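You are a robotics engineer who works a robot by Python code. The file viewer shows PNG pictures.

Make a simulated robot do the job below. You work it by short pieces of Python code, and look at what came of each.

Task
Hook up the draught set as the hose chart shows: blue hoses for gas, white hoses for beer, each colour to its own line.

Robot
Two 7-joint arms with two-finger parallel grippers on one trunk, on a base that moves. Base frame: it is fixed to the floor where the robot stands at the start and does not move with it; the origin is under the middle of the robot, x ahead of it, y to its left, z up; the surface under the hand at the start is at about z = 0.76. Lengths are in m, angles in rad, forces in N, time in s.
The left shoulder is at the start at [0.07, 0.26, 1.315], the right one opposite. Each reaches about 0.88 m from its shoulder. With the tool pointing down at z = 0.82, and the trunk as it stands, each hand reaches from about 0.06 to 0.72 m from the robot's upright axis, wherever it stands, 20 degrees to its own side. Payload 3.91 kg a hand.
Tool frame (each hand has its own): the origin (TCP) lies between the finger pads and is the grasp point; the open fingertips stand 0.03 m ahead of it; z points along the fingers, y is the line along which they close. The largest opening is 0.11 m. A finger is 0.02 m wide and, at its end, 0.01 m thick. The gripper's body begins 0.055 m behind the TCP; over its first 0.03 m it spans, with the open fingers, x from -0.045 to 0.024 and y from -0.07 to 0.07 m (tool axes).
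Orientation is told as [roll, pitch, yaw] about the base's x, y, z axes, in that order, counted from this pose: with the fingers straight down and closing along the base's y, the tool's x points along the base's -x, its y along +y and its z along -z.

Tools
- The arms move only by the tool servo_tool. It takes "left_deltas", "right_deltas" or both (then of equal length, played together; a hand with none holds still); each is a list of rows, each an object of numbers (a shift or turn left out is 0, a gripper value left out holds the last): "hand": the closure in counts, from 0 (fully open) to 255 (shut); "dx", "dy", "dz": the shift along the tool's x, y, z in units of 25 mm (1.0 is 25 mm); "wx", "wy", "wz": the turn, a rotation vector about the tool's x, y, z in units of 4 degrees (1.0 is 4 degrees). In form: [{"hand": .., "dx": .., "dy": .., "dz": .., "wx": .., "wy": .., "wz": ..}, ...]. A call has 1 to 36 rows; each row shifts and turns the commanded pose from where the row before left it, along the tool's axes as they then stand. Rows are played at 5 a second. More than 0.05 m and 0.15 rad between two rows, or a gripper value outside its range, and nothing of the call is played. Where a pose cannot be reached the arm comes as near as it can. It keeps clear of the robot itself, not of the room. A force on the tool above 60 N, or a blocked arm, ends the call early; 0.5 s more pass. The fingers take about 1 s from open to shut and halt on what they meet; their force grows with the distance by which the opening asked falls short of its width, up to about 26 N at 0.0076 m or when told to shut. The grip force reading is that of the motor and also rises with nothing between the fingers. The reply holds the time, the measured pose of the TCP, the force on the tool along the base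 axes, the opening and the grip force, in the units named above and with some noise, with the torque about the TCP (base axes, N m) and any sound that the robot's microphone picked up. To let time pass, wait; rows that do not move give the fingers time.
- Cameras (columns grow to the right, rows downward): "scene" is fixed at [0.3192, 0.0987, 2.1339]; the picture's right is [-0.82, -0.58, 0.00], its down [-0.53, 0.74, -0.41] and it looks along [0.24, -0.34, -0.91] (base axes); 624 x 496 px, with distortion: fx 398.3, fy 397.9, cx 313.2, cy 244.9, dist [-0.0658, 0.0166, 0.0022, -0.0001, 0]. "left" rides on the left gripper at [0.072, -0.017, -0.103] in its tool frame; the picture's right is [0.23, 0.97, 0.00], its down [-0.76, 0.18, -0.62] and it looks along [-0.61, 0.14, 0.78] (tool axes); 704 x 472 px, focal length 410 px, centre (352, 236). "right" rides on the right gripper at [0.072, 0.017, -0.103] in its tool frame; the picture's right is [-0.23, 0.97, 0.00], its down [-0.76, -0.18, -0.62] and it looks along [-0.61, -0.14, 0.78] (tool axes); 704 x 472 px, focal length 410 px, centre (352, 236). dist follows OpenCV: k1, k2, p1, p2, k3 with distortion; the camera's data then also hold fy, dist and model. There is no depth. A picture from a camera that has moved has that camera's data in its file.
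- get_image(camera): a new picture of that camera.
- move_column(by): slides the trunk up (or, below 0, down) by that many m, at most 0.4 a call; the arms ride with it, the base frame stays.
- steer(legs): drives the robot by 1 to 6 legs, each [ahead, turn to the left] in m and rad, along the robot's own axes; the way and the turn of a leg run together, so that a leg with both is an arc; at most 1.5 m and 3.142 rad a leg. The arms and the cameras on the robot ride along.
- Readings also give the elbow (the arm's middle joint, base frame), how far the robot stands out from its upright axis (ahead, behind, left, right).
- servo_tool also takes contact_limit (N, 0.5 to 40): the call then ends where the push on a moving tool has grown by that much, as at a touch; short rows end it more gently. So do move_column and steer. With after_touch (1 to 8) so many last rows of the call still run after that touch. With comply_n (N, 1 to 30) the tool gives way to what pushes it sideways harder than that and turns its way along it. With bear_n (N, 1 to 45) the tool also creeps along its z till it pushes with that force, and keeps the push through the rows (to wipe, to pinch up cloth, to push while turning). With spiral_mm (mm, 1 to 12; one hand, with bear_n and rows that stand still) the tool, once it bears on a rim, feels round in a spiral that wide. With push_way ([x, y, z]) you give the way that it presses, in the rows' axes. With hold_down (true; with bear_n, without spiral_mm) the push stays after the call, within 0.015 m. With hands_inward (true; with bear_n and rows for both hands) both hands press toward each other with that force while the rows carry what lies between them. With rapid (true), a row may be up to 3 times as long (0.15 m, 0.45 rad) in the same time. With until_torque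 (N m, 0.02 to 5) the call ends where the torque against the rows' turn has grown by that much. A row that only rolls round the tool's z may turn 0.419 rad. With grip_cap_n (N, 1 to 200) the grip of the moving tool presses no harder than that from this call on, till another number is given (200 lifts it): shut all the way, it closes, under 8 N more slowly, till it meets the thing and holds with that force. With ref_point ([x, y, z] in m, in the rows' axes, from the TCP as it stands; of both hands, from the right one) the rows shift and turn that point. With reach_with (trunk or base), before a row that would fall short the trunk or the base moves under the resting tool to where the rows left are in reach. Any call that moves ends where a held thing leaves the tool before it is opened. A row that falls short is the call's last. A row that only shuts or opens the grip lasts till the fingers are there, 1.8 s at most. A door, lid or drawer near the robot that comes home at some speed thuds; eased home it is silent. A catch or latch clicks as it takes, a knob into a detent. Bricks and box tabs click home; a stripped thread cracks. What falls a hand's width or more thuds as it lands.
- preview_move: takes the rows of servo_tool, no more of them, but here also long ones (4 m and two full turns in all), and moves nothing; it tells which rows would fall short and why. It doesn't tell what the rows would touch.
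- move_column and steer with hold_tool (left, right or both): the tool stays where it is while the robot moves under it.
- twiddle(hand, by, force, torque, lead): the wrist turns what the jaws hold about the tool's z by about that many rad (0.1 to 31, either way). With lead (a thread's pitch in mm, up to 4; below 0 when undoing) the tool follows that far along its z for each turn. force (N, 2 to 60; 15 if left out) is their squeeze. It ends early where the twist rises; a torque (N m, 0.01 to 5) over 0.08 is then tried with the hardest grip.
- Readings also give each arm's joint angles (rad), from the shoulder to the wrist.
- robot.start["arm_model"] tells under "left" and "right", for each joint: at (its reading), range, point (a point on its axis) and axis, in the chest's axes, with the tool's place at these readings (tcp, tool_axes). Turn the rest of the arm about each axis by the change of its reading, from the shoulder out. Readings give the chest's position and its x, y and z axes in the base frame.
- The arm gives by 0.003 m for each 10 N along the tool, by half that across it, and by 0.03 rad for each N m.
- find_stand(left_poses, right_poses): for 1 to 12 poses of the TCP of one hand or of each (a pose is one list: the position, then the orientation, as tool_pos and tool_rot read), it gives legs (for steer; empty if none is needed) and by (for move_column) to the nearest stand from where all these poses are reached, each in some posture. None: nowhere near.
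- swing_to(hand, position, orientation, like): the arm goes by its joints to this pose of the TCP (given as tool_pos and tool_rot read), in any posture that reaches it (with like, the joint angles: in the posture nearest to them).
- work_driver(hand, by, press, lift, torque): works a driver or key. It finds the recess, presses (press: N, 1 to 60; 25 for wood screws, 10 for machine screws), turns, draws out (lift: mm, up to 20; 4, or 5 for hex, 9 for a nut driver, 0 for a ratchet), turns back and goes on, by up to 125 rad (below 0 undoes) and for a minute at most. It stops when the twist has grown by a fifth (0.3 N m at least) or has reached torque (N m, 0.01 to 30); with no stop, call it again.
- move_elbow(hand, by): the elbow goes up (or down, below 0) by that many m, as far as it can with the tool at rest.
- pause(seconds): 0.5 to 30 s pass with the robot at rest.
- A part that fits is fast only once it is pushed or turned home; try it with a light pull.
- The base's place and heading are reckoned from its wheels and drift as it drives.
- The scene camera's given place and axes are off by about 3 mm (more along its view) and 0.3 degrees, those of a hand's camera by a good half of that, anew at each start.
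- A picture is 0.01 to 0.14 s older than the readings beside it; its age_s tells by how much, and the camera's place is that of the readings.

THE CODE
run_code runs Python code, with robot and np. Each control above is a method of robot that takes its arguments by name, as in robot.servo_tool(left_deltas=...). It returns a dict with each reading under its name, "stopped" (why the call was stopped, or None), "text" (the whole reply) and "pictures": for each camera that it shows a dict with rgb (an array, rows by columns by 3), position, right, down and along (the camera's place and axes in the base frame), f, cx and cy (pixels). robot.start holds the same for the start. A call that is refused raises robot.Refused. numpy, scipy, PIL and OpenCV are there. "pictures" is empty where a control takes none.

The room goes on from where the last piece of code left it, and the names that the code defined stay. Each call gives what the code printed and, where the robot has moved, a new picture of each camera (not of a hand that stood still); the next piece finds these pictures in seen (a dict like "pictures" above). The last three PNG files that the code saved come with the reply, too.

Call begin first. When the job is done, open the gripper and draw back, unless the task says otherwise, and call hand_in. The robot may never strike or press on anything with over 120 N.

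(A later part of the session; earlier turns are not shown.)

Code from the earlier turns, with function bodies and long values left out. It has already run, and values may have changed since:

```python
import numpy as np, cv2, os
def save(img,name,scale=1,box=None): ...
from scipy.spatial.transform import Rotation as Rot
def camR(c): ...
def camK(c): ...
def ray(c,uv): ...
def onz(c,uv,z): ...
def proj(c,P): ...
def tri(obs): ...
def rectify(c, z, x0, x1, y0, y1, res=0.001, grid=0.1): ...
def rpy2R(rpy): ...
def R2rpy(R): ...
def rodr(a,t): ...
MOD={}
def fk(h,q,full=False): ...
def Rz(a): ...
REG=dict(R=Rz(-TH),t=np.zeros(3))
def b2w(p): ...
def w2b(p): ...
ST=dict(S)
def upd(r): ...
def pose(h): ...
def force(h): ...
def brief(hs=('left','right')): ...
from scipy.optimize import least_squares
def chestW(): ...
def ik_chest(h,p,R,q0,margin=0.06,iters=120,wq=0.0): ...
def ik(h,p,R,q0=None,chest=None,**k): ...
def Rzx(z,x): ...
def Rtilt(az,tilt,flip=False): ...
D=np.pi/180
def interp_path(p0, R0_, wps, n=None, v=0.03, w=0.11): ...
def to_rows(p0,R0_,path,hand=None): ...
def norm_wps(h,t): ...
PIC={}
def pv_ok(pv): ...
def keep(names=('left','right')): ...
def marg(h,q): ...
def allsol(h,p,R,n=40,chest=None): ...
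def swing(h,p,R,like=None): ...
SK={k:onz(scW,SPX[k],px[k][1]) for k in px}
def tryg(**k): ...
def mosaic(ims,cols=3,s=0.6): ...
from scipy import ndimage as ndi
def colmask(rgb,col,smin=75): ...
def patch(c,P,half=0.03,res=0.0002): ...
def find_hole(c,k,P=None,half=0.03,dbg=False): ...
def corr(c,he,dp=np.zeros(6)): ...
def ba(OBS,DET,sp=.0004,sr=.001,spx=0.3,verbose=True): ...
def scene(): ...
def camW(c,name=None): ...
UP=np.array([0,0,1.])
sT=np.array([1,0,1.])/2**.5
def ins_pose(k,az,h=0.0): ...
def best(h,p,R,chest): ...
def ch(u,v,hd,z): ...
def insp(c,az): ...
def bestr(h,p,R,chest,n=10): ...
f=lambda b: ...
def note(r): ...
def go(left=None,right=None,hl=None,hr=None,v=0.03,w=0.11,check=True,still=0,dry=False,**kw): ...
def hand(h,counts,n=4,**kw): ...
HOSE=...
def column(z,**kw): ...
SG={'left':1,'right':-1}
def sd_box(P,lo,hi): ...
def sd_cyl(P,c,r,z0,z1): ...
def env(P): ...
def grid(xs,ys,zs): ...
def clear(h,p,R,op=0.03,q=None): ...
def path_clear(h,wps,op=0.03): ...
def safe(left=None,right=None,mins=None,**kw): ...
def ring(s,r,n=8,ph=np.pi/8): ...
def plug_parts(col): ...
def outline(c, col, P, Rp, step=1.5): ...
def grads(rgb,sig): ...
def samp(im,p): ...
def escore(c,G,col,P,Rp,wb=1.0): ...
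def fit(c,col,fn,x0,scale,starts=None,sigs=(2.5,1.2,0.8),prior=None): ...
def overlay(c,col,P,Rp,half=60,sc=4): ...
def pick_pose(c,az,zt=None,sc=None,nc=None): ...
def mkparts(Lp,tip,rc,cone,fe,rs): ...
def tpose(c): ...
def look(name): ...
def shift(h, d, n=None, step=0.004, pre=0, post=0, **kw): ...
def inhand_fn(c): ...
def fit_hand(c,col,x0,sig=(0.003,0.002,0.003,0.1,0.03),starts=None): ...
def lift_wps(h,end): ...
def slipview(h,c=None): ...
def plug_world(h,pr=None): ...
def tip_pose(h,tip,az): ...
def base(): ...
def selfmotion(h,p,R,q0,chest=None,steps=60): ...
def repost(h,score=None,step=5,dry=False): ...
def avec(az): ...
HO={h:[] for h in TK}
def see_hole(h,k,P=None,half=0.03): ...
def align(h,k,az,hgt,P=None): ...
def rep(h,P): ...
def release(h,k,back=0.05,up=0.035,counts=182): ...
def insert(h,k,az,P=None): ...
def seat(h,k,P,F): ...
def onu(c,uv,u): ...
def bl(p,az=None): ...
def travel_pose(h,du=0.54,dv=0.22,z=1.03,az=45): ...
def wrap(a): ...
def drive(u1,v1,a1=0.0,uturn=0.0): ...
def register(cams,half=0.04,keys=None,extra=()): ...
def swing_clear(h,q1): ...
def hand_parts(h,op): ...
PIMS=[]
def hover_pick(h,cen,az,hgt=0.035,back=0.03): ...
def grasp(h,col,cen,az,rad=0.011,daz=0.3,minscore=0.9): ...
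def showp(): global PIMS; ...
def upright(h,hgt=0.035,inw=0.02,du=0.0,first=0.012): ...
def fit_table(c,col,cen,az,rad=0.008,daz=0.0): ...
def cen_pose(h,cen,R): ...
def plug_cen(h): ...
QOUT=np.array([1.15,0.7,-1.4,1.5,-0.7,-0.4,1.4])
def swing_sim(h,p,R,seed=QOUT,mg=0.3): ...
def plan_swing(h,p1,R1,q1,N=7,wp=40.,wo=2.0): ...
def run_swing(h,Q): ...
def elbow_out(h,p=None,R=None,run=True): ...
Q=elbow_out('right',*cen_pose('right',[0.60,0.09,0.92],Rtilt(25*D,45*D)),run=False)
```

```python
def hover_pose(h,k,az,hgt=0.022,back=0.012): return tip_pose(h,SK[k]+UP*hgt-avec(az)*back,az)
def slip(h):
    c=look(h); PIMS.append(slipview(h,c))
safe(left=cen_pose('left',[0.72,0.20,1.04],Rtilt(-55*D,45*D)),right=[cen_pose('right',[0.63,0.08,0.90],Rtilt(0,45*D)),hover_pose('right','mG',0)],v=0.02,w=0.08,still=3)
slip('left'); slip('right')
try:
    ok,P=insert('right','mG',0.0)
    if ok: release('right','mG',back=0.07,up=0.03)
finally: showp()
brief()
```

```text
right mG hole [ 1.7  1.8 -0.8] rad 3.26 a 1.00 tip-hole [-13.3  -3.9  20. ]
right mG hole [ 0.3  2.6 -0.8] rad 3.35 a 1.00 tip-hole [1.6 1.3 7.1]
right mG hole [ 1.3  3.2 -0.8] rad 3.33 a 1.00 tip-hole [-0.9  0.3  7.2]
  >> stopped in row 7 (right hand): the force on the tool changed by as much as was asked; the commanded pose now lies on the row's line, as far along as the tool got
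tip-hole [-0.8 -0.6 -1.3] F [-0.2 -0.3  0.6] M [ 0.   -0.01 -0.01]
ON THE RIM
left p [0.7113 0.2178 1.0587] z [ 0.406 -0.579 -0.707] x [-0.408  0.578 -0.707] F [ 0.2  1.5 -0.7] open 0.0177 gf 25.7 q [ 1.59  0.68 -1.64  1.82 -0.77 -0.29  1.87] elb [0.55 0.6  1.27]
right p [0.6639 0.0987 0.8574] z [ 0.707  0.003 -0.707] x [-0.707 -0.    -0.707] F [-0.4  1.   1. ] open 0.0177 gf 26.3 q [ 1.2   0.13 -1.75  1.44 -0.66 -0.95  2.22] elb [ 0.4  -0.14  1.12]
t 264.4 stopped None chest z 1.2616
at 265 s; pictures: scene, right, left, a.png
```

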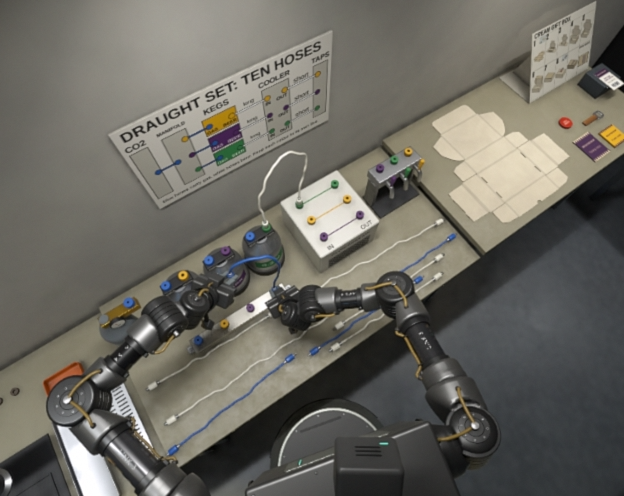

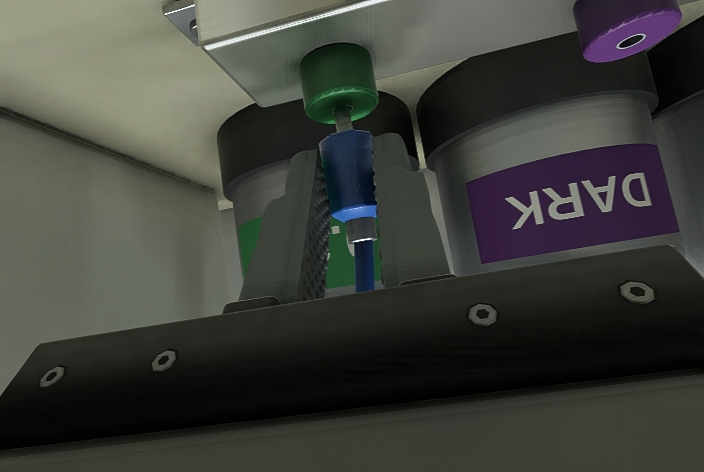

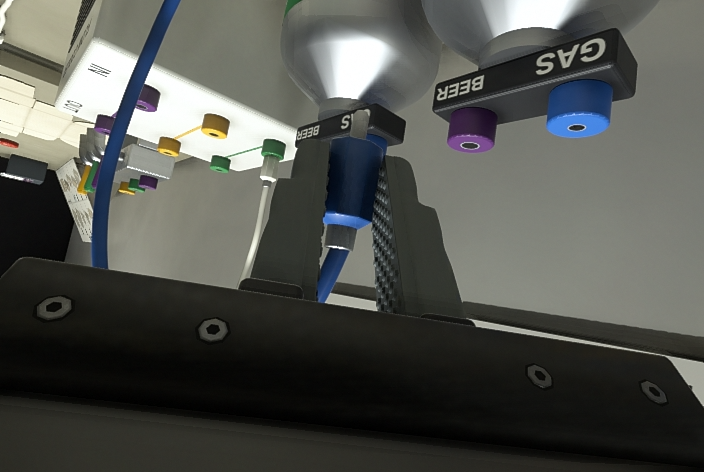

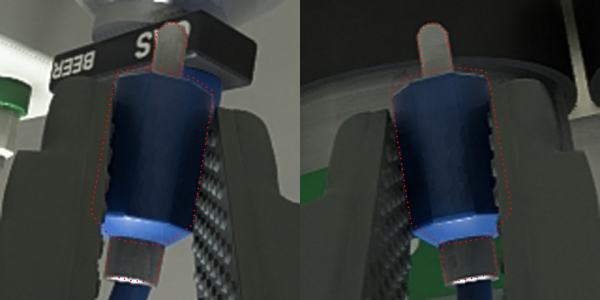

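```python
def tipzoom(h,c=None):
    c=c or look(h); m=proj(c,plug_world(h)[0]).astype(int)
    return cv2.resize(c['rgb'][m[1]-45:m[1]+45,m[0]-45:m[0]+45][::-1,::-1],(540,540),interpolation=cv2.INTER_CUBIC)
a=tipzoom('right')
r=shift('right',-UP*0.003,step=0.001,post=1); d,F=rep('right',P)
b=tipzoom('right')
im=np.hstack([a,b]); save((255*(im/255.)**0.65).astype(np.uint8),'a.png')
```

```text
tip-hole [-0.8 -1.1 -2.3] F [-0.8 -0.9  6.8] M [-0.02 -0.12 -0.02]
at 269 s; pictures: scene, a.png
```

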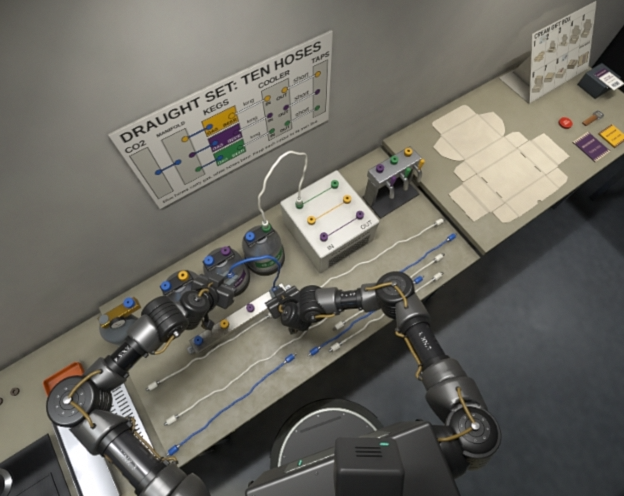

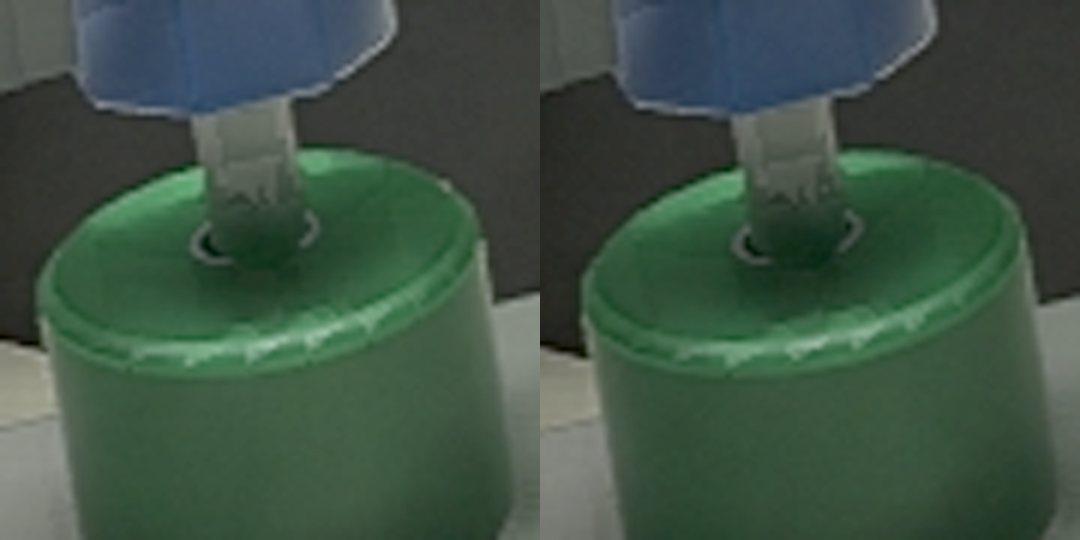

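```python
RIMC=look('right')
shift('right',UP*0.006,n=2,post=1)
shift('right',[0.0025,0.0005,0],n=1,post=2); rep('right',P)
r=shift('right',-UP*0.009,step=0.0012,contact_limit=4.0); d,F=rep('right',P)
save((255*(tipzoom('right')/255.)**0.65).astype(np.uint8),'a.png')
if d[2]<-0.0035:
    ok=seat('right','mG',P,F)
    SEATC=look('right')
    if ok: release('right','mG',back=0.07,up=0.03)
```

```text
tip-hole [ 3.4 -0.   0.7] F [ 0.  -0.1 -0.1] M [0.03 0.01 0.01]
  >> stopped in row 7 (right hand): the force on the tool changed by as much as was asked; the commanded pose now lies on the row's line, as far along as the tool got
tip-hole [ 2.2  0.2 -3.4] F [-0.1 -0.5 -0.4] M [ 0.02 -0.02  0.03]
at 277 s; pictures: scene, a.png
```

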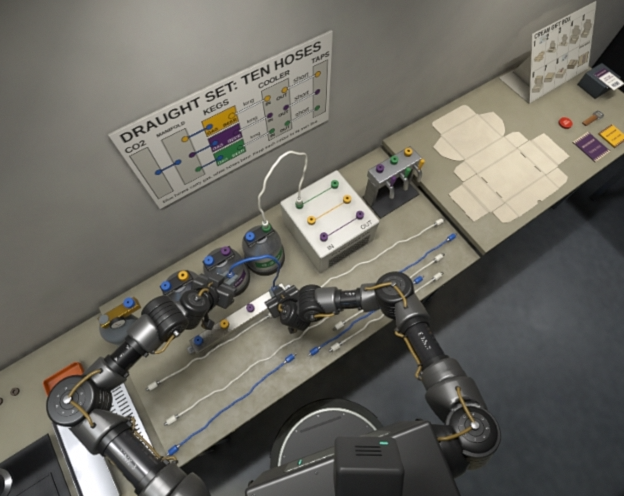

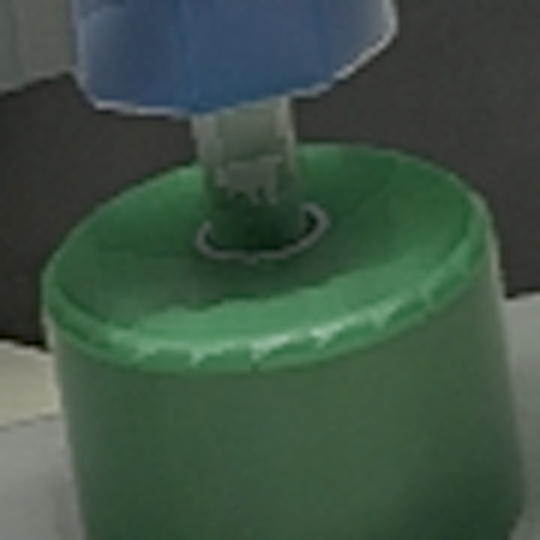

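```python
INC=look('right')
ok=seat('right','mG',P,F)
SEATC=look('right')
if ok: release('right','mG',back=0.07,up=0.03)
```

```text
tip-hole [ 2.1 -1.3 -6. ] F [ 1.6 -1.7  2.9] M [-0.04 -0.14 -0.01]
tip-hole [ 2.4 -0.5 -8. ] F [ 0.3 -1.4  3. ] M [-0.02 -0.04 -0.03]
tip-hole [ 2.3  0.3 -9.4] F [-0.3 -2.4  7.5] M [-0.03 -0.15 -0.01]
tip-hole [  3.8   0.3 -10.3] F [-0.3 -2.6 10.9] M [-0.03 -0.18 -0.06]
tip-hole [  1.8  -0.5 -13.6] F [ 1.1 -1.4  9.4] M [-0.06 -0.23 -0.01]
  >> heard: snap
tip-hole [  1.8  -0.7 -15. ] F [ 1.7 -0.7 10. ] M [-0.04 -0.32 -0.01]
tip-hole [  2.    0.5 -15.4] F [ 0.5 -1.3  3. ] M [-0.06 -0.11 -0.05]
tip-hole [  3.3  -0.2 -15. ] F [-1.1 -0.4 -5.3] M [0.01 0.1  0.02]
HOLDS mG
at 301 s; pictures: scene, right
```

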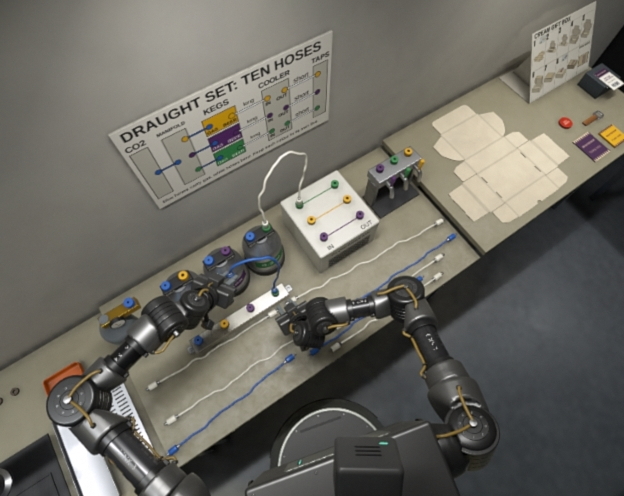

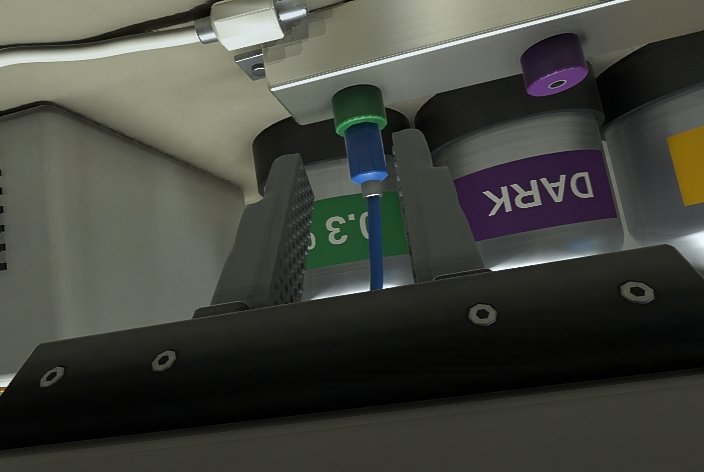

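```python
RS=0.0137
def side_width(c,P):
    # angular half-width of the socket from its two straight sides -> distance scale
    d=P-c['position']; a=d.copy(); a[2]=0; L=np.linalg.norm(a); a/=L; t=np.cross(UP,a)
    f=c['rgb'].astype(np.float32); offs=np.arange(-0.003,0.00301,0.00005); es=[]
    for sg in (1,-1):
        zs=np.linspace(-0.002,-0.0115,20)
        pts=np.array([P+UP*z+t*sg*(RS+o) for z in zs for o in offs])
        uv=proj(c,pts).astype(np.float32)
        v=cv2.remap(f,uv[:,0].reshape(len(zs),-1),uv[:,1].reshape(len(zs),-1),cv2.INTER_CUBIC)
        g=np.linalg.norm(ndi.gaussian_filter1d(v,5,axis=1,order=1),axis=2); g/=g.max(1,keepdims=True)+1e-6
        prof=g.mean(0); i=prof.argmax(); w=np.clip(prof-0.6*prof.max(),0,None)*(np.abs(np.arange(len(offs))-i)<16)
        es.append(((w*offs).sum()/w.sum(),prof.max()))
    r=RS+(es[0][0]+es[1][0])/2
    return r,(es[0][0]-es[1][0])/2,min(es[0][1],es[1][1])
for h in HO:
    for o in HO[h]:
        c=o['c']; k=min(SK,key=lambda k:np.linalg.norm(SK[k]-o['P'])); r,off,qy=side_width(c,o['P'])
        P2=c['position']+(o['P']-c['position'])*RS/r
        print(h,k,'r %.2f off %.2f q %.2f'%(r*1000,off*1000,qy),'ray/z',((o['P']-SK[k])*1000).round(1),'by size',((P2-SK[k])*1000).round(1),'hole rad %.2f'%(o['rad']*1000))
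for nm,c in (('in',INC),('seat',SEATC)):
    tp=plug_world('right',c['pose'])[0]; Pz=tp+UP*(0.002 if nm=='in' else 0.013); print(nm,side_width(c,Pz),(Pz-SK['mG'])*1000)
```

```text
left kGb r 13.56 off 0.18 q 0.92 ray/z [-2.9  0.9  0. ] by size [-1.3  0.1 -1. ] hole rad 4.65
left kGb r 13.52 off 0.16 q 0.94 ray/z [-3.4  1.   0. ] by size [-1.6  0.2 -1. ] hole rad 4.67
left kGb r 13.71 off 0.18 q 0.94 ray/z [-0.9 -0.7 -0.8] by size [-1.  -0.6 -0.7] hole rad 4.72
left kGb r 13.67 off 0.18 q 0.92 ray/z [-0.5  0.1 -0.8] by size [-0.3 -0.  -0.9] hole rad 4.77
right iG r 13.70 off 0.01 q 0.99 ray/z [-1.6 -2.3  0. ] by size [-1.6 -2.2 -0. ] hole rad 4.68
right iG r 13.71 off 0.00 q 0.99 ray/z [-1.3 -1.5  0. ] by size [-1.3 -1.6  0. ] hole rad 4.74
right iG r 13.71 off -0.00 q 0.99 ray/z [-1.3 -1.5  0. ] by size [-1.4 -1.6  0. ] hole rad 4.74
right iG r 13.82 off -0.02 q 0.99 ray/z [ 0.7 -0.3  0. ] by size [-0.5 -0.9  0.6] hole rad 4.76
right mG r 13.83 off -0.00 q 0.84 ray/z [ 1.7  1.8 -0.8] by size [0.3 1.9 0. ] hole rad 3.26
right mG r 13.70 off -0.03 q 0.79 ray/z [ 0.3  2.6 -0.8] by size [ 0.2  2.6 -0.8] hole rad 3.35
right mG r 13.80 off -0.04 q 0.79 ray/z [ 1.3  3.2 -0.8] by size [ 0.3  3.3 -0.3] hole rad 3.33
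in (np.float64(0.014024556589444395), np.float64(-1.3650480319062308e-05), np.float32(0.78612334)) [ 3.5685  3.2821 -2.2243]
seat (np.float64(0.014141292244662323), np.float64(9.768308008065567e-05), np.float32(0.8114959)) [ 2.8424  3.2454 -3.8319]
at 301 s; pictures: none, as the robot has not moved
```

```python
RSE={'left':0.01387,'right':0.01402}; DZ={'left':-0.0012,'right':-0.0022}
CAL=[]
def hole3d(h,k,P,half=0.02):
    c=look(h); o=find_hole(c,k,P,half)
    if o is None: print('hole not seen'); return None
    r,off,qy=side_width(c,o['P']); Ps=c['position']+(o['P']-c['position'])*RSE[h]/r
    r,off,qy=side_width(c,c['position']+(Ps-c['position'])*RS/RSE[h]); Ps=c['position']+(Ps-c['position'])*RS/r
    Pz=onz(c,o['uv'],SK[k][2]+DZ[h])
    good=qy>0.55 and abs(off)<0.0005 and np.linalg.norm(Ps-Pz)<0.006
    Pf=0.8*Ps+0.2*Pz if good else Pz
    print(k,'size',((Ps-SK[k])*1000).round(1),'z',((Pz-SK[k])*1000).round(1),'q %.2f off %.2f'%(qy,off*1000),'tip-hole',((plug_world(h)[0]-Pf)*1000).round(1))
    return Pf
def rep(h,P,quiet=False):
    upd(robot.pause(seconds=0.5)); look(h); F=REG['R']@np.array(ST[h+'_mean force'])
    d=plug_world(h)[0]-P
    if not quiet: print('   d',(d*1000).round(1),'F',F.round(1))
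    return d,F
def lateral(h,P):
    c=PIC[h]; tp=plug_world(h)[0]; Q=np.r_[tp[:2],P[2]]
    r,off,qy=side_width(c,Q); a=Q-c['position']; a[2]=0; L=np.linalg.norm(a); a/=L
    return a*L*(RSE[h]/r-1)+np.cross(UP,a)*off,r,qy
def insert(h,k,az,half=0.022):
    P=SK[k]+UP*DZ[h]; P=hole3d(h,k,P,half)
    if P is None: raise RuntimeError('no hole')
    go(**{h:tip_pose(h,P+UP*0.008,az)},v=0.005,still=3,check=False)
    for attempt in range(3):
        for i in range(4):
            P2=hole3d(h,k,P,0.016)
            if P2 is not None: P=P2
            d=P-plug_world(h)[0]; tipz=-d[2]; d[2]=0
            if np.linalg.norm(d)<0.0008 or i==3: break
            shift(h,d-UP*(tipz-0.008),n=1,post=3)
        shift(h,d-UP*(tipz-0.004),n=2,post=2)
        r=shift(h,-UP*0.012,step=0.0012,contact_limit=4.0); d,F=rep(h,P)
        for j in range(3):
            if d[2]<-0.0042 or F[2]>5.5: break
            shift(h,-UP*0.0025,n=2,post=1); d,F=rep(h,P)
        lat,r,qy=lateral(h,P); print('   socket-tip',(lat*1000).round(1),'r %.2f q %.2f'%(r*1000,qy))
        if d[2]<-0.0032:
            CAL.append((h,k,r,qy)); return seat(h,k,P,F),P
        print('ON THE RIM'); PIMS.append(tipzoom(h,PIC[h]))
        shift(h,UP*(0.008+F[2]*0.0005-d[2]),n=3,post=3)
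        if qy>0.55: RSE[h]=RSE[h]  # keep; retry by picture
        if attempt>=1: return False,P
    return False,P
def seat(h,k,P,F):
    snap=False; log=[]
    for i in range(14):
        lat=np.clip(F[:2]*0.00012,-0.0006,0.0006)
        r=shift(h,np.r_[lat,-0.003 if F[2]<9 else -0.002],n=2,post=2); snap|='snap' in r['text']
        d,F=rep(h,P,True); snap|='snap' in ST['text']; log.append((round(float(d[2])*1000,1),round(float(F[2]),1)))
        if snap or F[2]>(22 if d[2]<-0.006 else 12): break
    print('   push (mm,N)',log)
    if not snap: print('NO SNAP'); return False
    d0=d; log=[]
    for i in range(10):
        shift(h,UP*(0.004 if F[2]>5 else 0.002),n=2,post=1); d,F=rep(h,P,True); log.append((round(float(d[2])*1000,1),round(float(F[2]),1)))
        if F[2]<-3.5 or d[2]-d0[2]>0.003: break
    ok=F[2]<-3.5 and d[2]-d0[2]<0.003
    print('   pull',log,'HOLDS' if ok else 'PULLED OUT?',k)
    if ok: shift(h,UP*F[2]*0.0004,n=1,post=1)
    return ok
safe(right=([0.55,0.0,0.95],Rtilt(10*D,45*D)),left=[tip_pose('left',SK['kGg']+[-0.04,0.05,0.035],-55*D),hover_pose('left','kGg',-55*D)],v=0.02,w=0.08,still=3)
slip('left')
try:
    ok,P=insert('left','kGg',-55*D)
    if ok: release('left','kGg',back=0.07,up=0.04)
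finally: showp()
brief()
```

```text
kGg size [0.4 5.6 0.3] z [ 2.2  3.6 -1.2] q 0.97 off -0.05 tip-hole [-9.   6.8 22.4]
kGg size [-0.5  4.   0.7] z [ 2.   1.2 -1.2] q 0.98 off -0.12 tip-hole [ 0.1 -0.3  8.2]
  >> stopped in row 11 (left hand): the force on the tool changed by as much as was asked; the commanded pose now lies on the row's line, as far along as the tool got
   d [ 2.2  0.2 -5.3] F [ 1.2 -1.1 -0.7]
   socket-tip [-1.3  1.8 -0. ] r 14.08 q 0.97
  >> heard: snap
   push (mm,N) [(-6.1, 3.6), (-9.0, 3.5), (-9.4, 7.5), (-10.8, 11.5), (-11.4, 13.5), (-15.9, 9.9)]
   pull [(-15.2, 5.0), (-15.3, -1.6), (-15.3, -5.2)] HOLDS kGg
left p [0.7857 0.1611 1.0547] z [ 0.406 -0.577 -0.709] x [-0.403  0.583 -0.705] F [0.3 0.6 0.2] open 0.0317 gf 0.1 q [ 1.56  0.47 -1.63  1.4  -0.74 -0.15  1.72] elb [0.57 0.52 1.26]
right p [0.5494 0.0008 0.9476] z [ 0.698  0.122 -0.706] x [-0.695 -0.122 -0.708] F [-0.2 -0.2  0.2] open 0.0319 gf 0.0 q [ 1.22  0.56 -1.52  2.11 -1.03 -1.    2.33] elb [ 0.34 -0.28  1.15]
t 331.2 stopped None chest z 1.2627
at 331 s; pictures: scene, right, left, a.png
```

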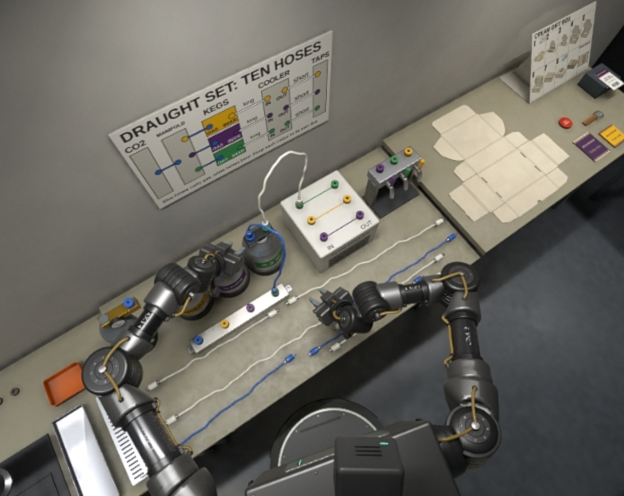

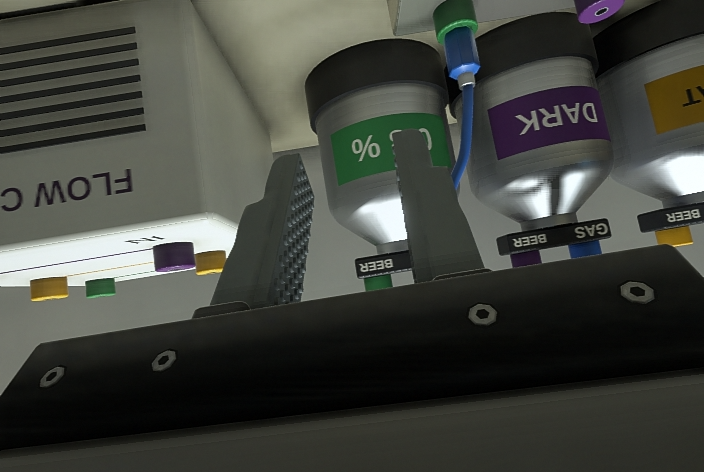

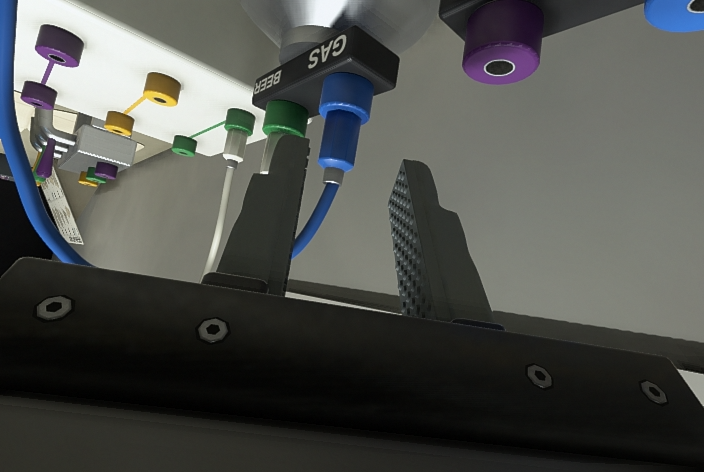

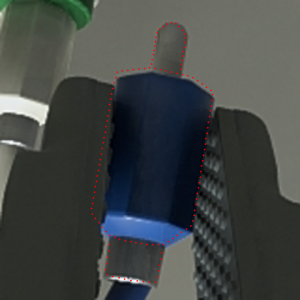

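```python
RSE={'left':0.01404,'right':0.01404}
safe(left=[([0.70,0.27,1.07],Rtilt(-50*D,45*D)),([0.60,0.36,1.0],Rtilt(-50*D,45*D))],right=([0.55,-0.08,0.95],Rtilt(25*D,45*D)))
drive(0.03,base()[1],0.0); column(1.35)
cL,cR=HOSE['W4']
try:
    hover_pick('left',cL,90*D); hover_pick('right',cR,-90*D); brief()
    grasp('left','W',cL,90*D)
    grasp('right','W',cR,-90*D)
finally: showp()
brief()
```

```text
base [ 0.033  0.23  -0.007]
left p [0.5081 0.5662 0.8252] z [ 0.     0.708 -0.706] x [-0.003  0.706  0.708] F [-0.4 -0.1 -0.2] open 0.0317 gf 0.1 q [ 1.2   0.13 -2.31  1.13 -1.46 -0.34  1.29] elb [0.45 0.51 1.19]
right p [ 0.522  -0.0428  0.8236] z [-0.006 -0.706 -0.708] x [ 0.    -0.708  0.706] F [ 0.2 -0.3  0.8] open 0.0319 gf 0.2 q [ 1.17 -0.08 -2.36  0.91 -1.47 -0.21  1.23] elb [0.44 0.02 1.18]
t 347.4 stopped None chest z 1.3507
left plug [0.5066 0.5871] 91.7 score 1.31
left plug [0.5066 0.5881] 91.6 score 1.29
  >> stopped in row 7 (left hand): the force on the tool changed by as much as was asked; the commanded pose now lies on the row's line, as far along as the tool got
touch dz mm -0.3 True
in hand [ 0.0192 -0.001   0.0208] [ 0.0191 -0.0011  0.0204] [ 1.      0.0034 -0.0009] opening 0.0178 score 1.06
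right plug [ 0.5236 -0.0587] -88.6 score 1.45
right plug [ 0.5238 -0.0584] -88.7 score 1.31
  >> stopped in row 8 (right hand): the force on the tool changed by as much as was asked; the commanded pose now lies on the row's line, as far along as the tool got
touch dz mm -1.2 True
in hand [ 0.0181 -0.0007  0.0205] [ 0.0181 -0.0006  0.0202] [ 1.      0.0026 -0.0085] opening 0.0178 score 1.13
left p [0.5084 0.5684 0.7904] z [-0.02   0.707 -0.707] x [-0.018  0.706  0.708] F [-0.4 -0.6 -0.7] open 0.0178 gf 25.8 q [ 1.11  0.09 -2.34  0.94 -1.39 -0.32  1.2 ] elb [0.43 0.5  1.17]
right p [ 0.5247 -0.0412  0.79  ] z [ 0.018 -0.701 -0.713] x [ 0.019 -0.713  0.701] F [0.7 0.9 0. ] open 0.0178 gf 25.7 q [ 1.09 -0.12 -2.41  0.74 -1.39 -0.21  1.13] elb [0.42 0.03 1.16]
t 360.2 stopped None chest z 1.3507
at 360 s; pictures: scene, right, left, a.png
```

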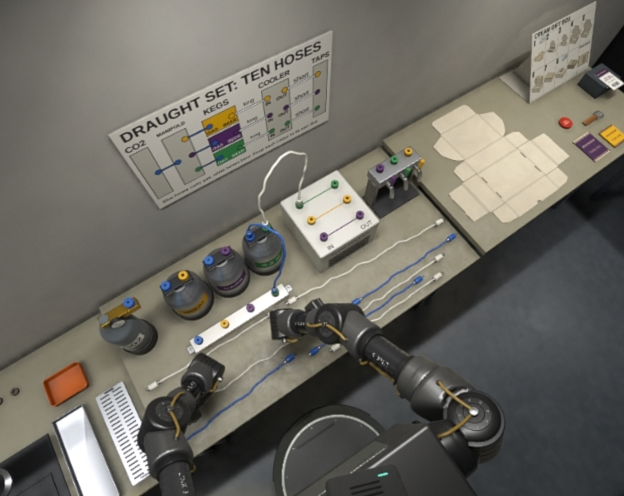

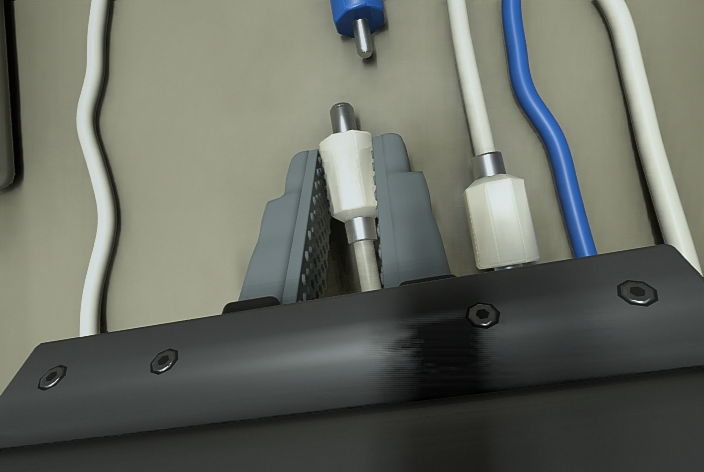

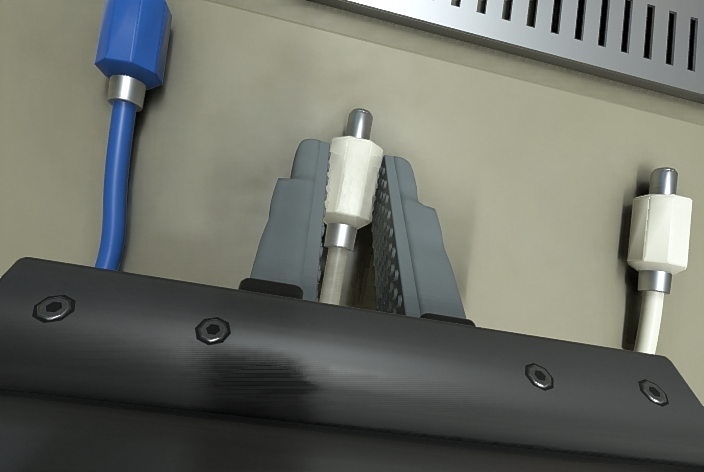

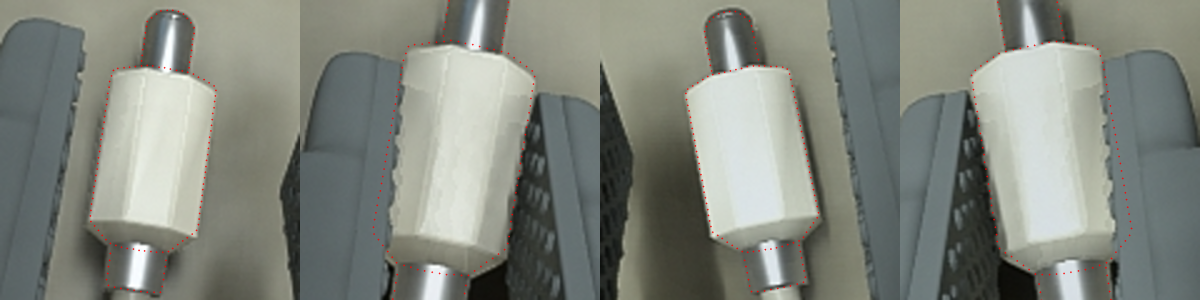

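```python
def lift_both(zc=0.96,sep=0.40,azs=45,du=None):
    c={h:plug_cen(h) for h in SG}; mid=(c['left']+c['right'])/2; W={}
    for h in SG:
        p,R=pose(h); s=R@sT; az=np.arctan2(s[1],s[0]); e=avec(az); W[h]=[]
        if abs(s[2])<0.2:
            W[h]+=[(p+UP*0.025-e*0.002,R),cen_pose(h,c[h]+UP*0.075-e*0.022,Rtilt(az,0,True))]
    W={h:w for h,w in W.items() if w}
    if W: safe(**W,mins=dict(finger=-0.002,body=0.002),v=0.02,w=0.08)
    a=base()[2]; u=mid[0] if du is None else du
    T={h:cen_pose(h,[u,mid[1]+SG[h]*sep/2,zc],Rtilt(a-SG[h]*azs*D,45*D)) for h in SG}
    print({h:np.round(ST[h+'_joint angles'],2) for h in SG})
    safe(**T,v=0.02,w=0.08)
lift_both(0.97,0.42,du=0.56); brief()
```

```text
{'left': array([ 1.37,  0.74, -2.06,  1.64, -0.96, -0.19,  0.92]), 'right': array([ 1.38,  0.53, -2.06,  1.58, -0.99, -0.17,  1.  ])}
left p [0.5463 0.4891 0.9889] z [ 0.493 -0.508 -0.706] x [-0.495  0.503 -0.708] F [-0.1 -0.5 -0.6] open 0.0178 gf 25.8 q [ 1.2   1.08 -1.76  2.   -0.32 -0.3   1.35] elb [0.29 0.8  1.27]
right p [0.5464 0.0389 0.987 ] z [ 0.506  0.5   -0.702] x [-0.499 -0.495 -0.712] F [ 0.4 -0.1 -1.3] open 0.0178 gf 25.7 q [ 1.17  0.9  -1.73  2.02 -0.35 -0.49  1.44] elb [ 0.33 -0.31  1.25]
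t 367.5 stopped None chest z 1.3522
at 367 s; pictures: scene, right, left
```

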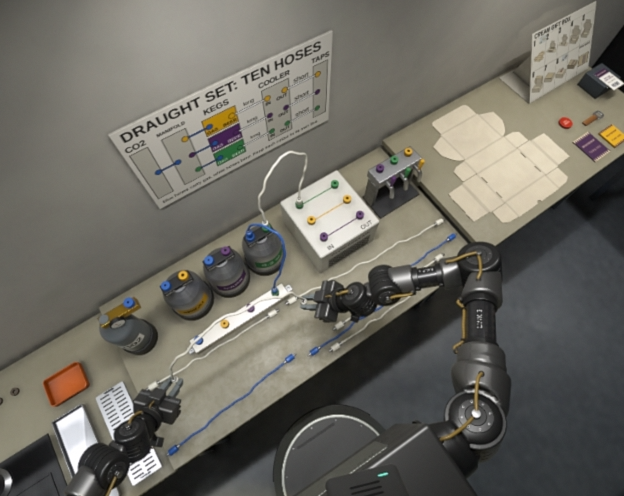

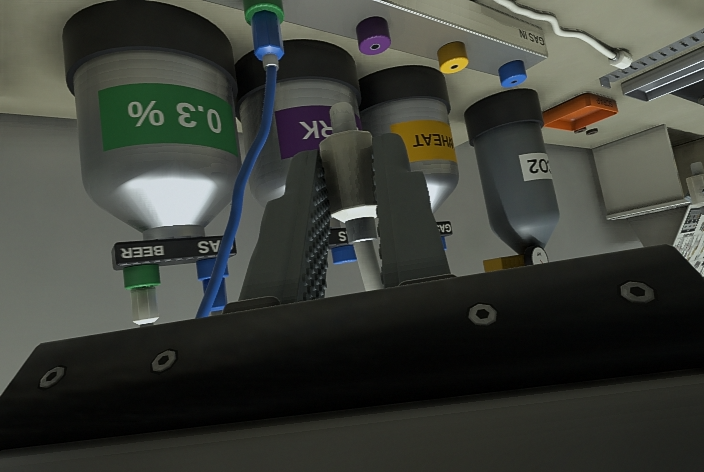

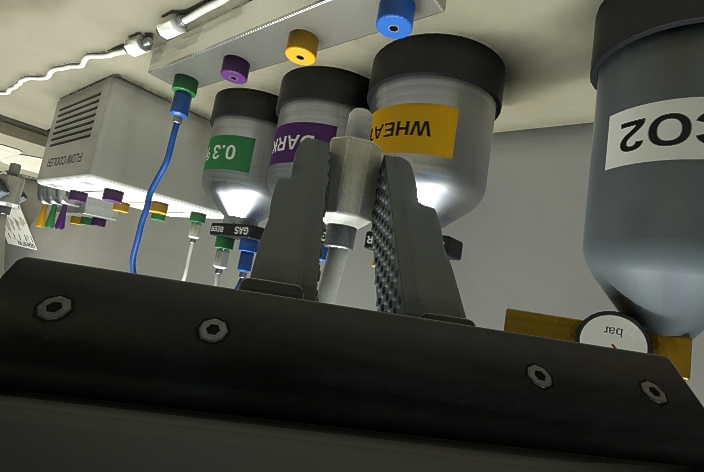

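```python
safe(left=cen_pose('left',[0.59,0.40,1.05],Rtilt(-35*D,45*D)),right=cen_pose('right',[0.58,0.05,1.03],Rtilt(40*D,45*D)),v=0.02,w=0.08)
drive(0.065,base()[1],-16*D); column(1.29,hold_tool='both')
AZ={'left':-35*D,'right':15*D}
safe(left=[cen_pose('left',[0.70,0.23,1.09],Rtilt(AZ['left'],45*D)),cen_pose('left',[0.80,0.19,1.07],Rtilt(AZ['left'],45*D))],
     right=[cen_pose('right',[0.64,-0.14,1.06],Rtilt(AZ['right'],45*D)),cen_pose('right',[0.71,-0.135,1.04],Rtilt(AZ['right'],45*D))],v=0.02,w=0.08)
safe(left=hover_pose('left','kPb',AZ['left']),right=hover_pose('right','iP',AZ['right']),v=0.015,still=3)
slip('left'); slip('right'); showp(); brief()
```

```text
base [ 0.063  0.221 -0.28 ]
left p [0.8077 0.1908 1.0498] z [ 0.579 -0.41  -0.704] x [-0.575  0.407 -0.71 ] F [-0.8 -0.3  0. ] open 0.0178 gf 25.7 q [ 1.52  0.55 -1.68  1.49 -0.72 -0.44  2.  ] elb [0.58 0.52 1.28]
right p [ 0.6931 -0.1346  1.0052] z [ 0.685  0.18  -0.706] x [-0.682 -0.183 -0.708] F [ 0.2  0.7 -1.5] open 0.0178 gf 26.1 q [ 1.39  0.6  -1.63  1.5  -0.61 -0.35  1.73] elb [ 0.32 -0.32  1.24]
t 379.0 stopped None chest z 1.3
at 379 s; pictures: scene, right, left, a.png
```

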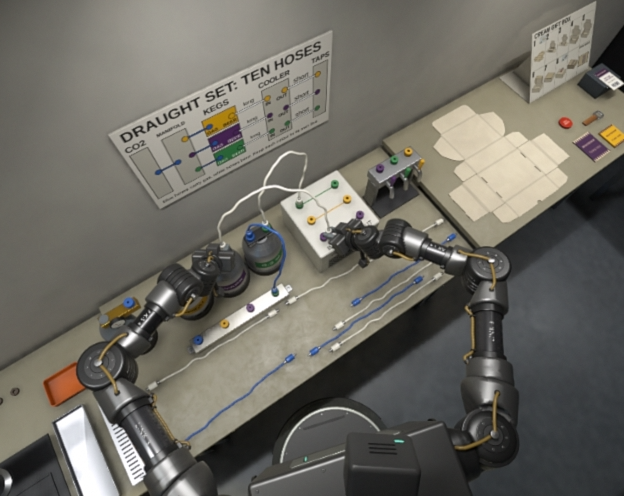

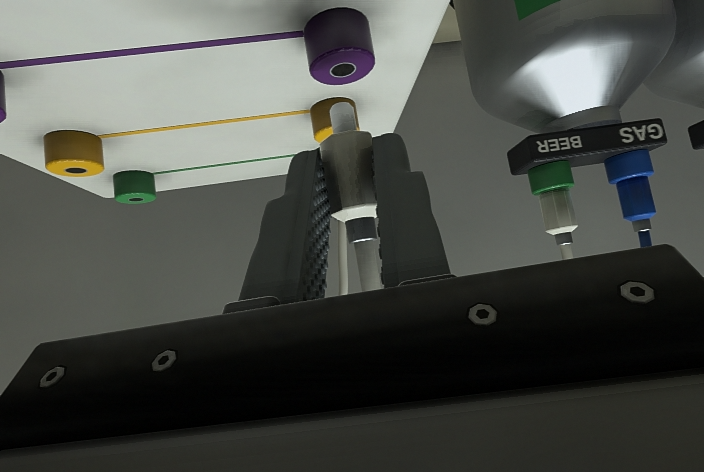

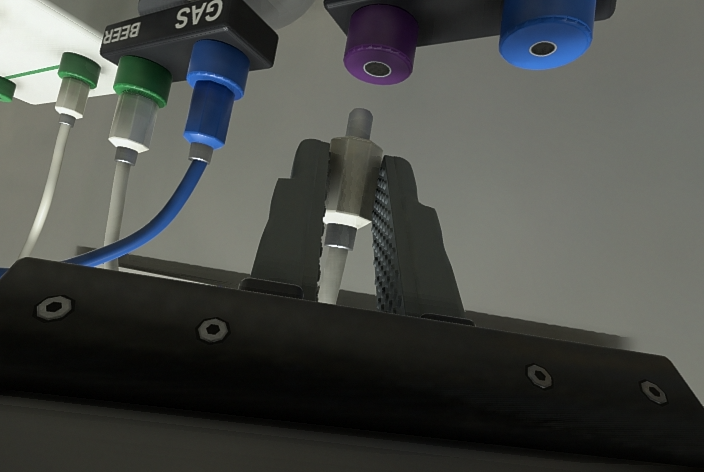

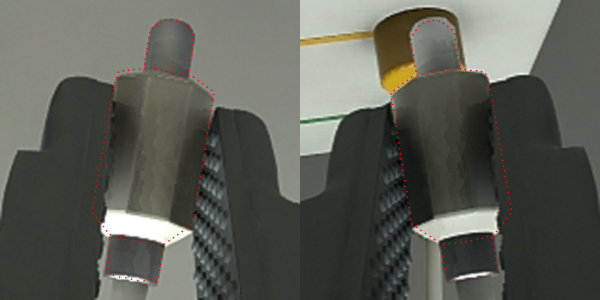

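```python
try:
    ok,P=insert('right','iP',AZ['right'])
    if ok:
        release('right','iP',back=0.06,up=0.04)
        ok,P=insert('left','kPb',AZ['left'])
        if ok: release('left','kPb',back=0.06,up=0.04)
finally: showp()
```

```text
iP size [ 6.1  4.1 -1.5] z [ 7.3  4.3 -2.2] q 0.99 off -0.00 tip-hole [-17.3  -5.9  24.1]
iP size [ 4.6  2.9 -1. ] z [ 6.9  3.2 -2.2] q 0.99 off 0.02 tip-hole [1.2 0.7 7.3]
iP size [ 5.2  2.9 -1.4] z [ 6.7  3.1 -2.2] q 0.99 off -0.01 tip-hole [0.2 0.4 7.9]
  >> stopped in row 11 (right hand): the force on the tool changed by as much as was asked; the commanded pose now lies on the row's line, as far along as the tool got
   d [-1.5 -0.1 -4.4] F [-0.2  0.2  0.3]
   socket-tip [0.6 0.2 0. ] r 13.98 q 0.99
  >> heard: snap
   push (mm,N) [(-3.1, 3.6), (-6.5, 5.3), (-7.6, 9.2), (-8.0, 10.5), (-8.8, 12.4), (-13.0, 9.8)]
   pull [(-13.6, 3.0), (-11.6, 0.8), (-12.0, -2.9), (-12.7, -5.2)] HOLDS iP
kPb size [ 2.4  3.1 -2.1] z [ 0.9  3.9 -1.2] q 0.97 off -0.05 tip-hole [-10.4   1.8  23.2]
kPb size [ 2.3  3.1 -1.1] z [ 2.4  3.  -1.2] q 0.99 off -0.02 tip-hole [0.3 0.4 8.1]
  >> stopped in row 9 (left hand): the force on the tool changed by as much as was asked; the commanded pose now lies on the row's line, as far along as the tool got
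   d [-1.  -0.3 -4.1] F [-0.   0.3  0.4]
   d [-1.  -0.4 -4.2] F [-1.8  1.6  3.3]
   socket-tip [ 0.7 -0.2  0. ] r 13.98 q 0.99
  >> heard: snap
   push (mm,N) [(-7.8, 4.0), (-9.4, 7.4), (-8.6, 9.8), (-8.1, 11.3), (-13.0, 9.3)]
   pull [(-13.3, 3.9), (-11.6, 0.1), (-12.0, -4.2)] HOLDS kPb
at 428 s; pictures: scene, right, left
```

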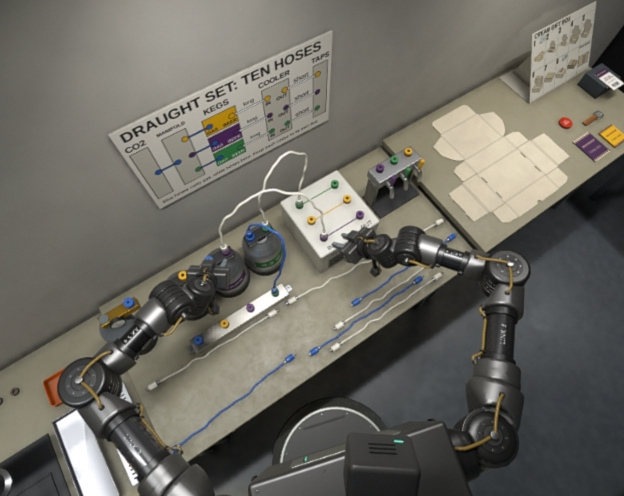

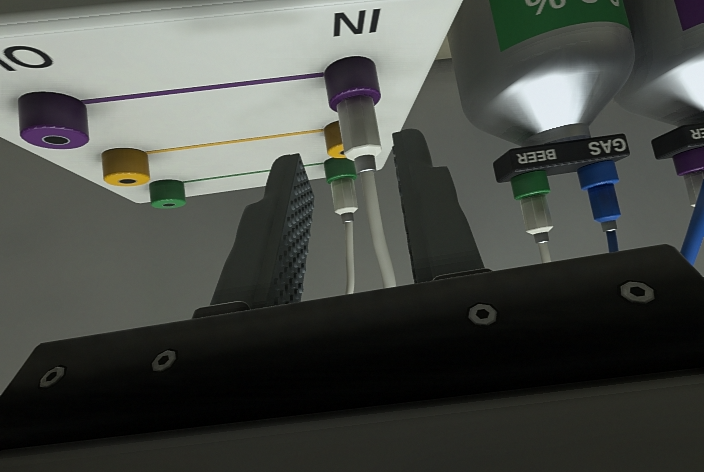

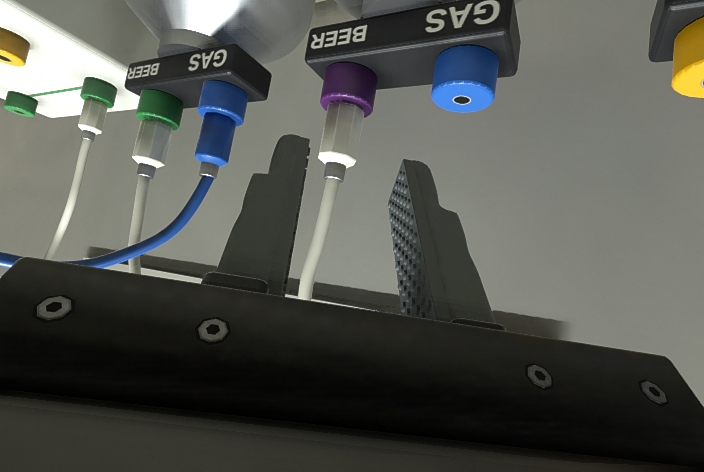

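```python
safe(left=[([0.68,0.30,1.07],Rtilt(-40*D,45*D)),([0.60,0.32,1.03],Rtilt(-50*D,45*D))],right=[([0.60,-0.13,1.0],Rtilt(10*D,40*D)),([0.58,-0.03,0.87],Rtilt(0,22*D))],still=2)
c=look('right'); register([c,look('left')])
c=look('right'); save(rectify(c,0.765,0.55,0.75,-0.15,0.15,0.0004,0.05),'a.png')
```

```text
no references
at 431 s; pictures: scene, right, left, a.png
```

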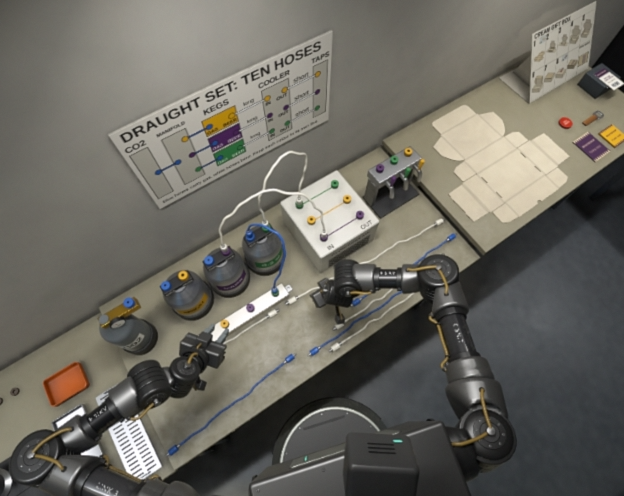

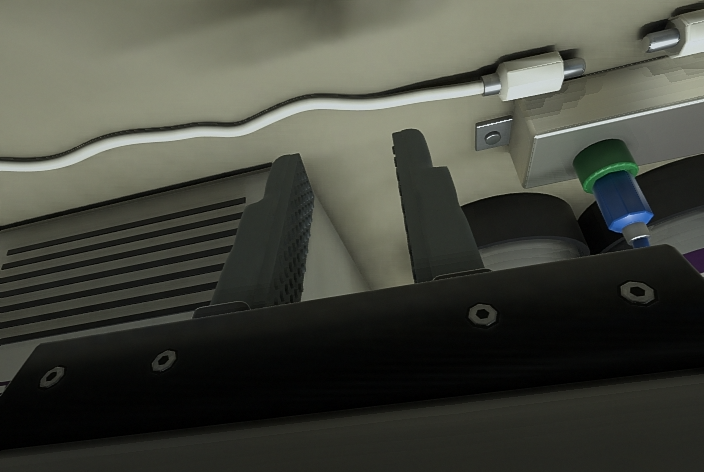

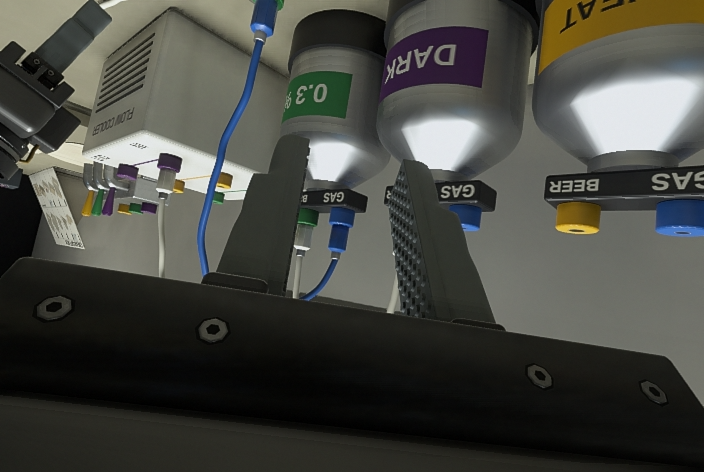

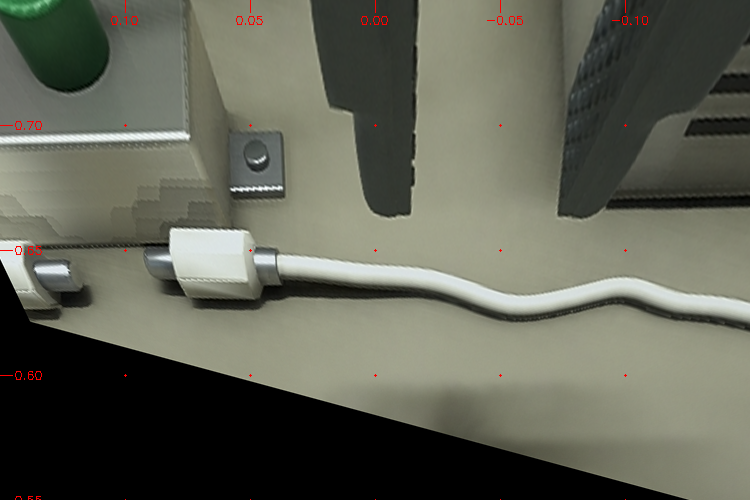

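```python
Rr=Rtilt(0,22*D)
safe(right=([0.655,-0.012,0.83],Rr),hr=255,v=0.02,still=2); look('right')
safe(right=([0.655,-0.012,0.7935],Rr),v=0.008,mins=dict(finger=0.0),contact_limit=4.0); look('right'); print(pose('right')[0])
r=shift('right',[-0.075,0,0],step=0.005,contact_limit=6.0)
shift('right',[0.006,0,0],n=1); safe(right=([0.55,-0.012,0.87],Rr),v=0.015,mins=dict(finger=0.0),hr=182,still=2)
save(rectify(scene(),0.77,0.35,1.0,-0.7,0.7,0.001),'b.png')
```

```text
[ 0.6555 -0.0139  0.794 ]
at 441 s; pictures: scene, right, b.png
```

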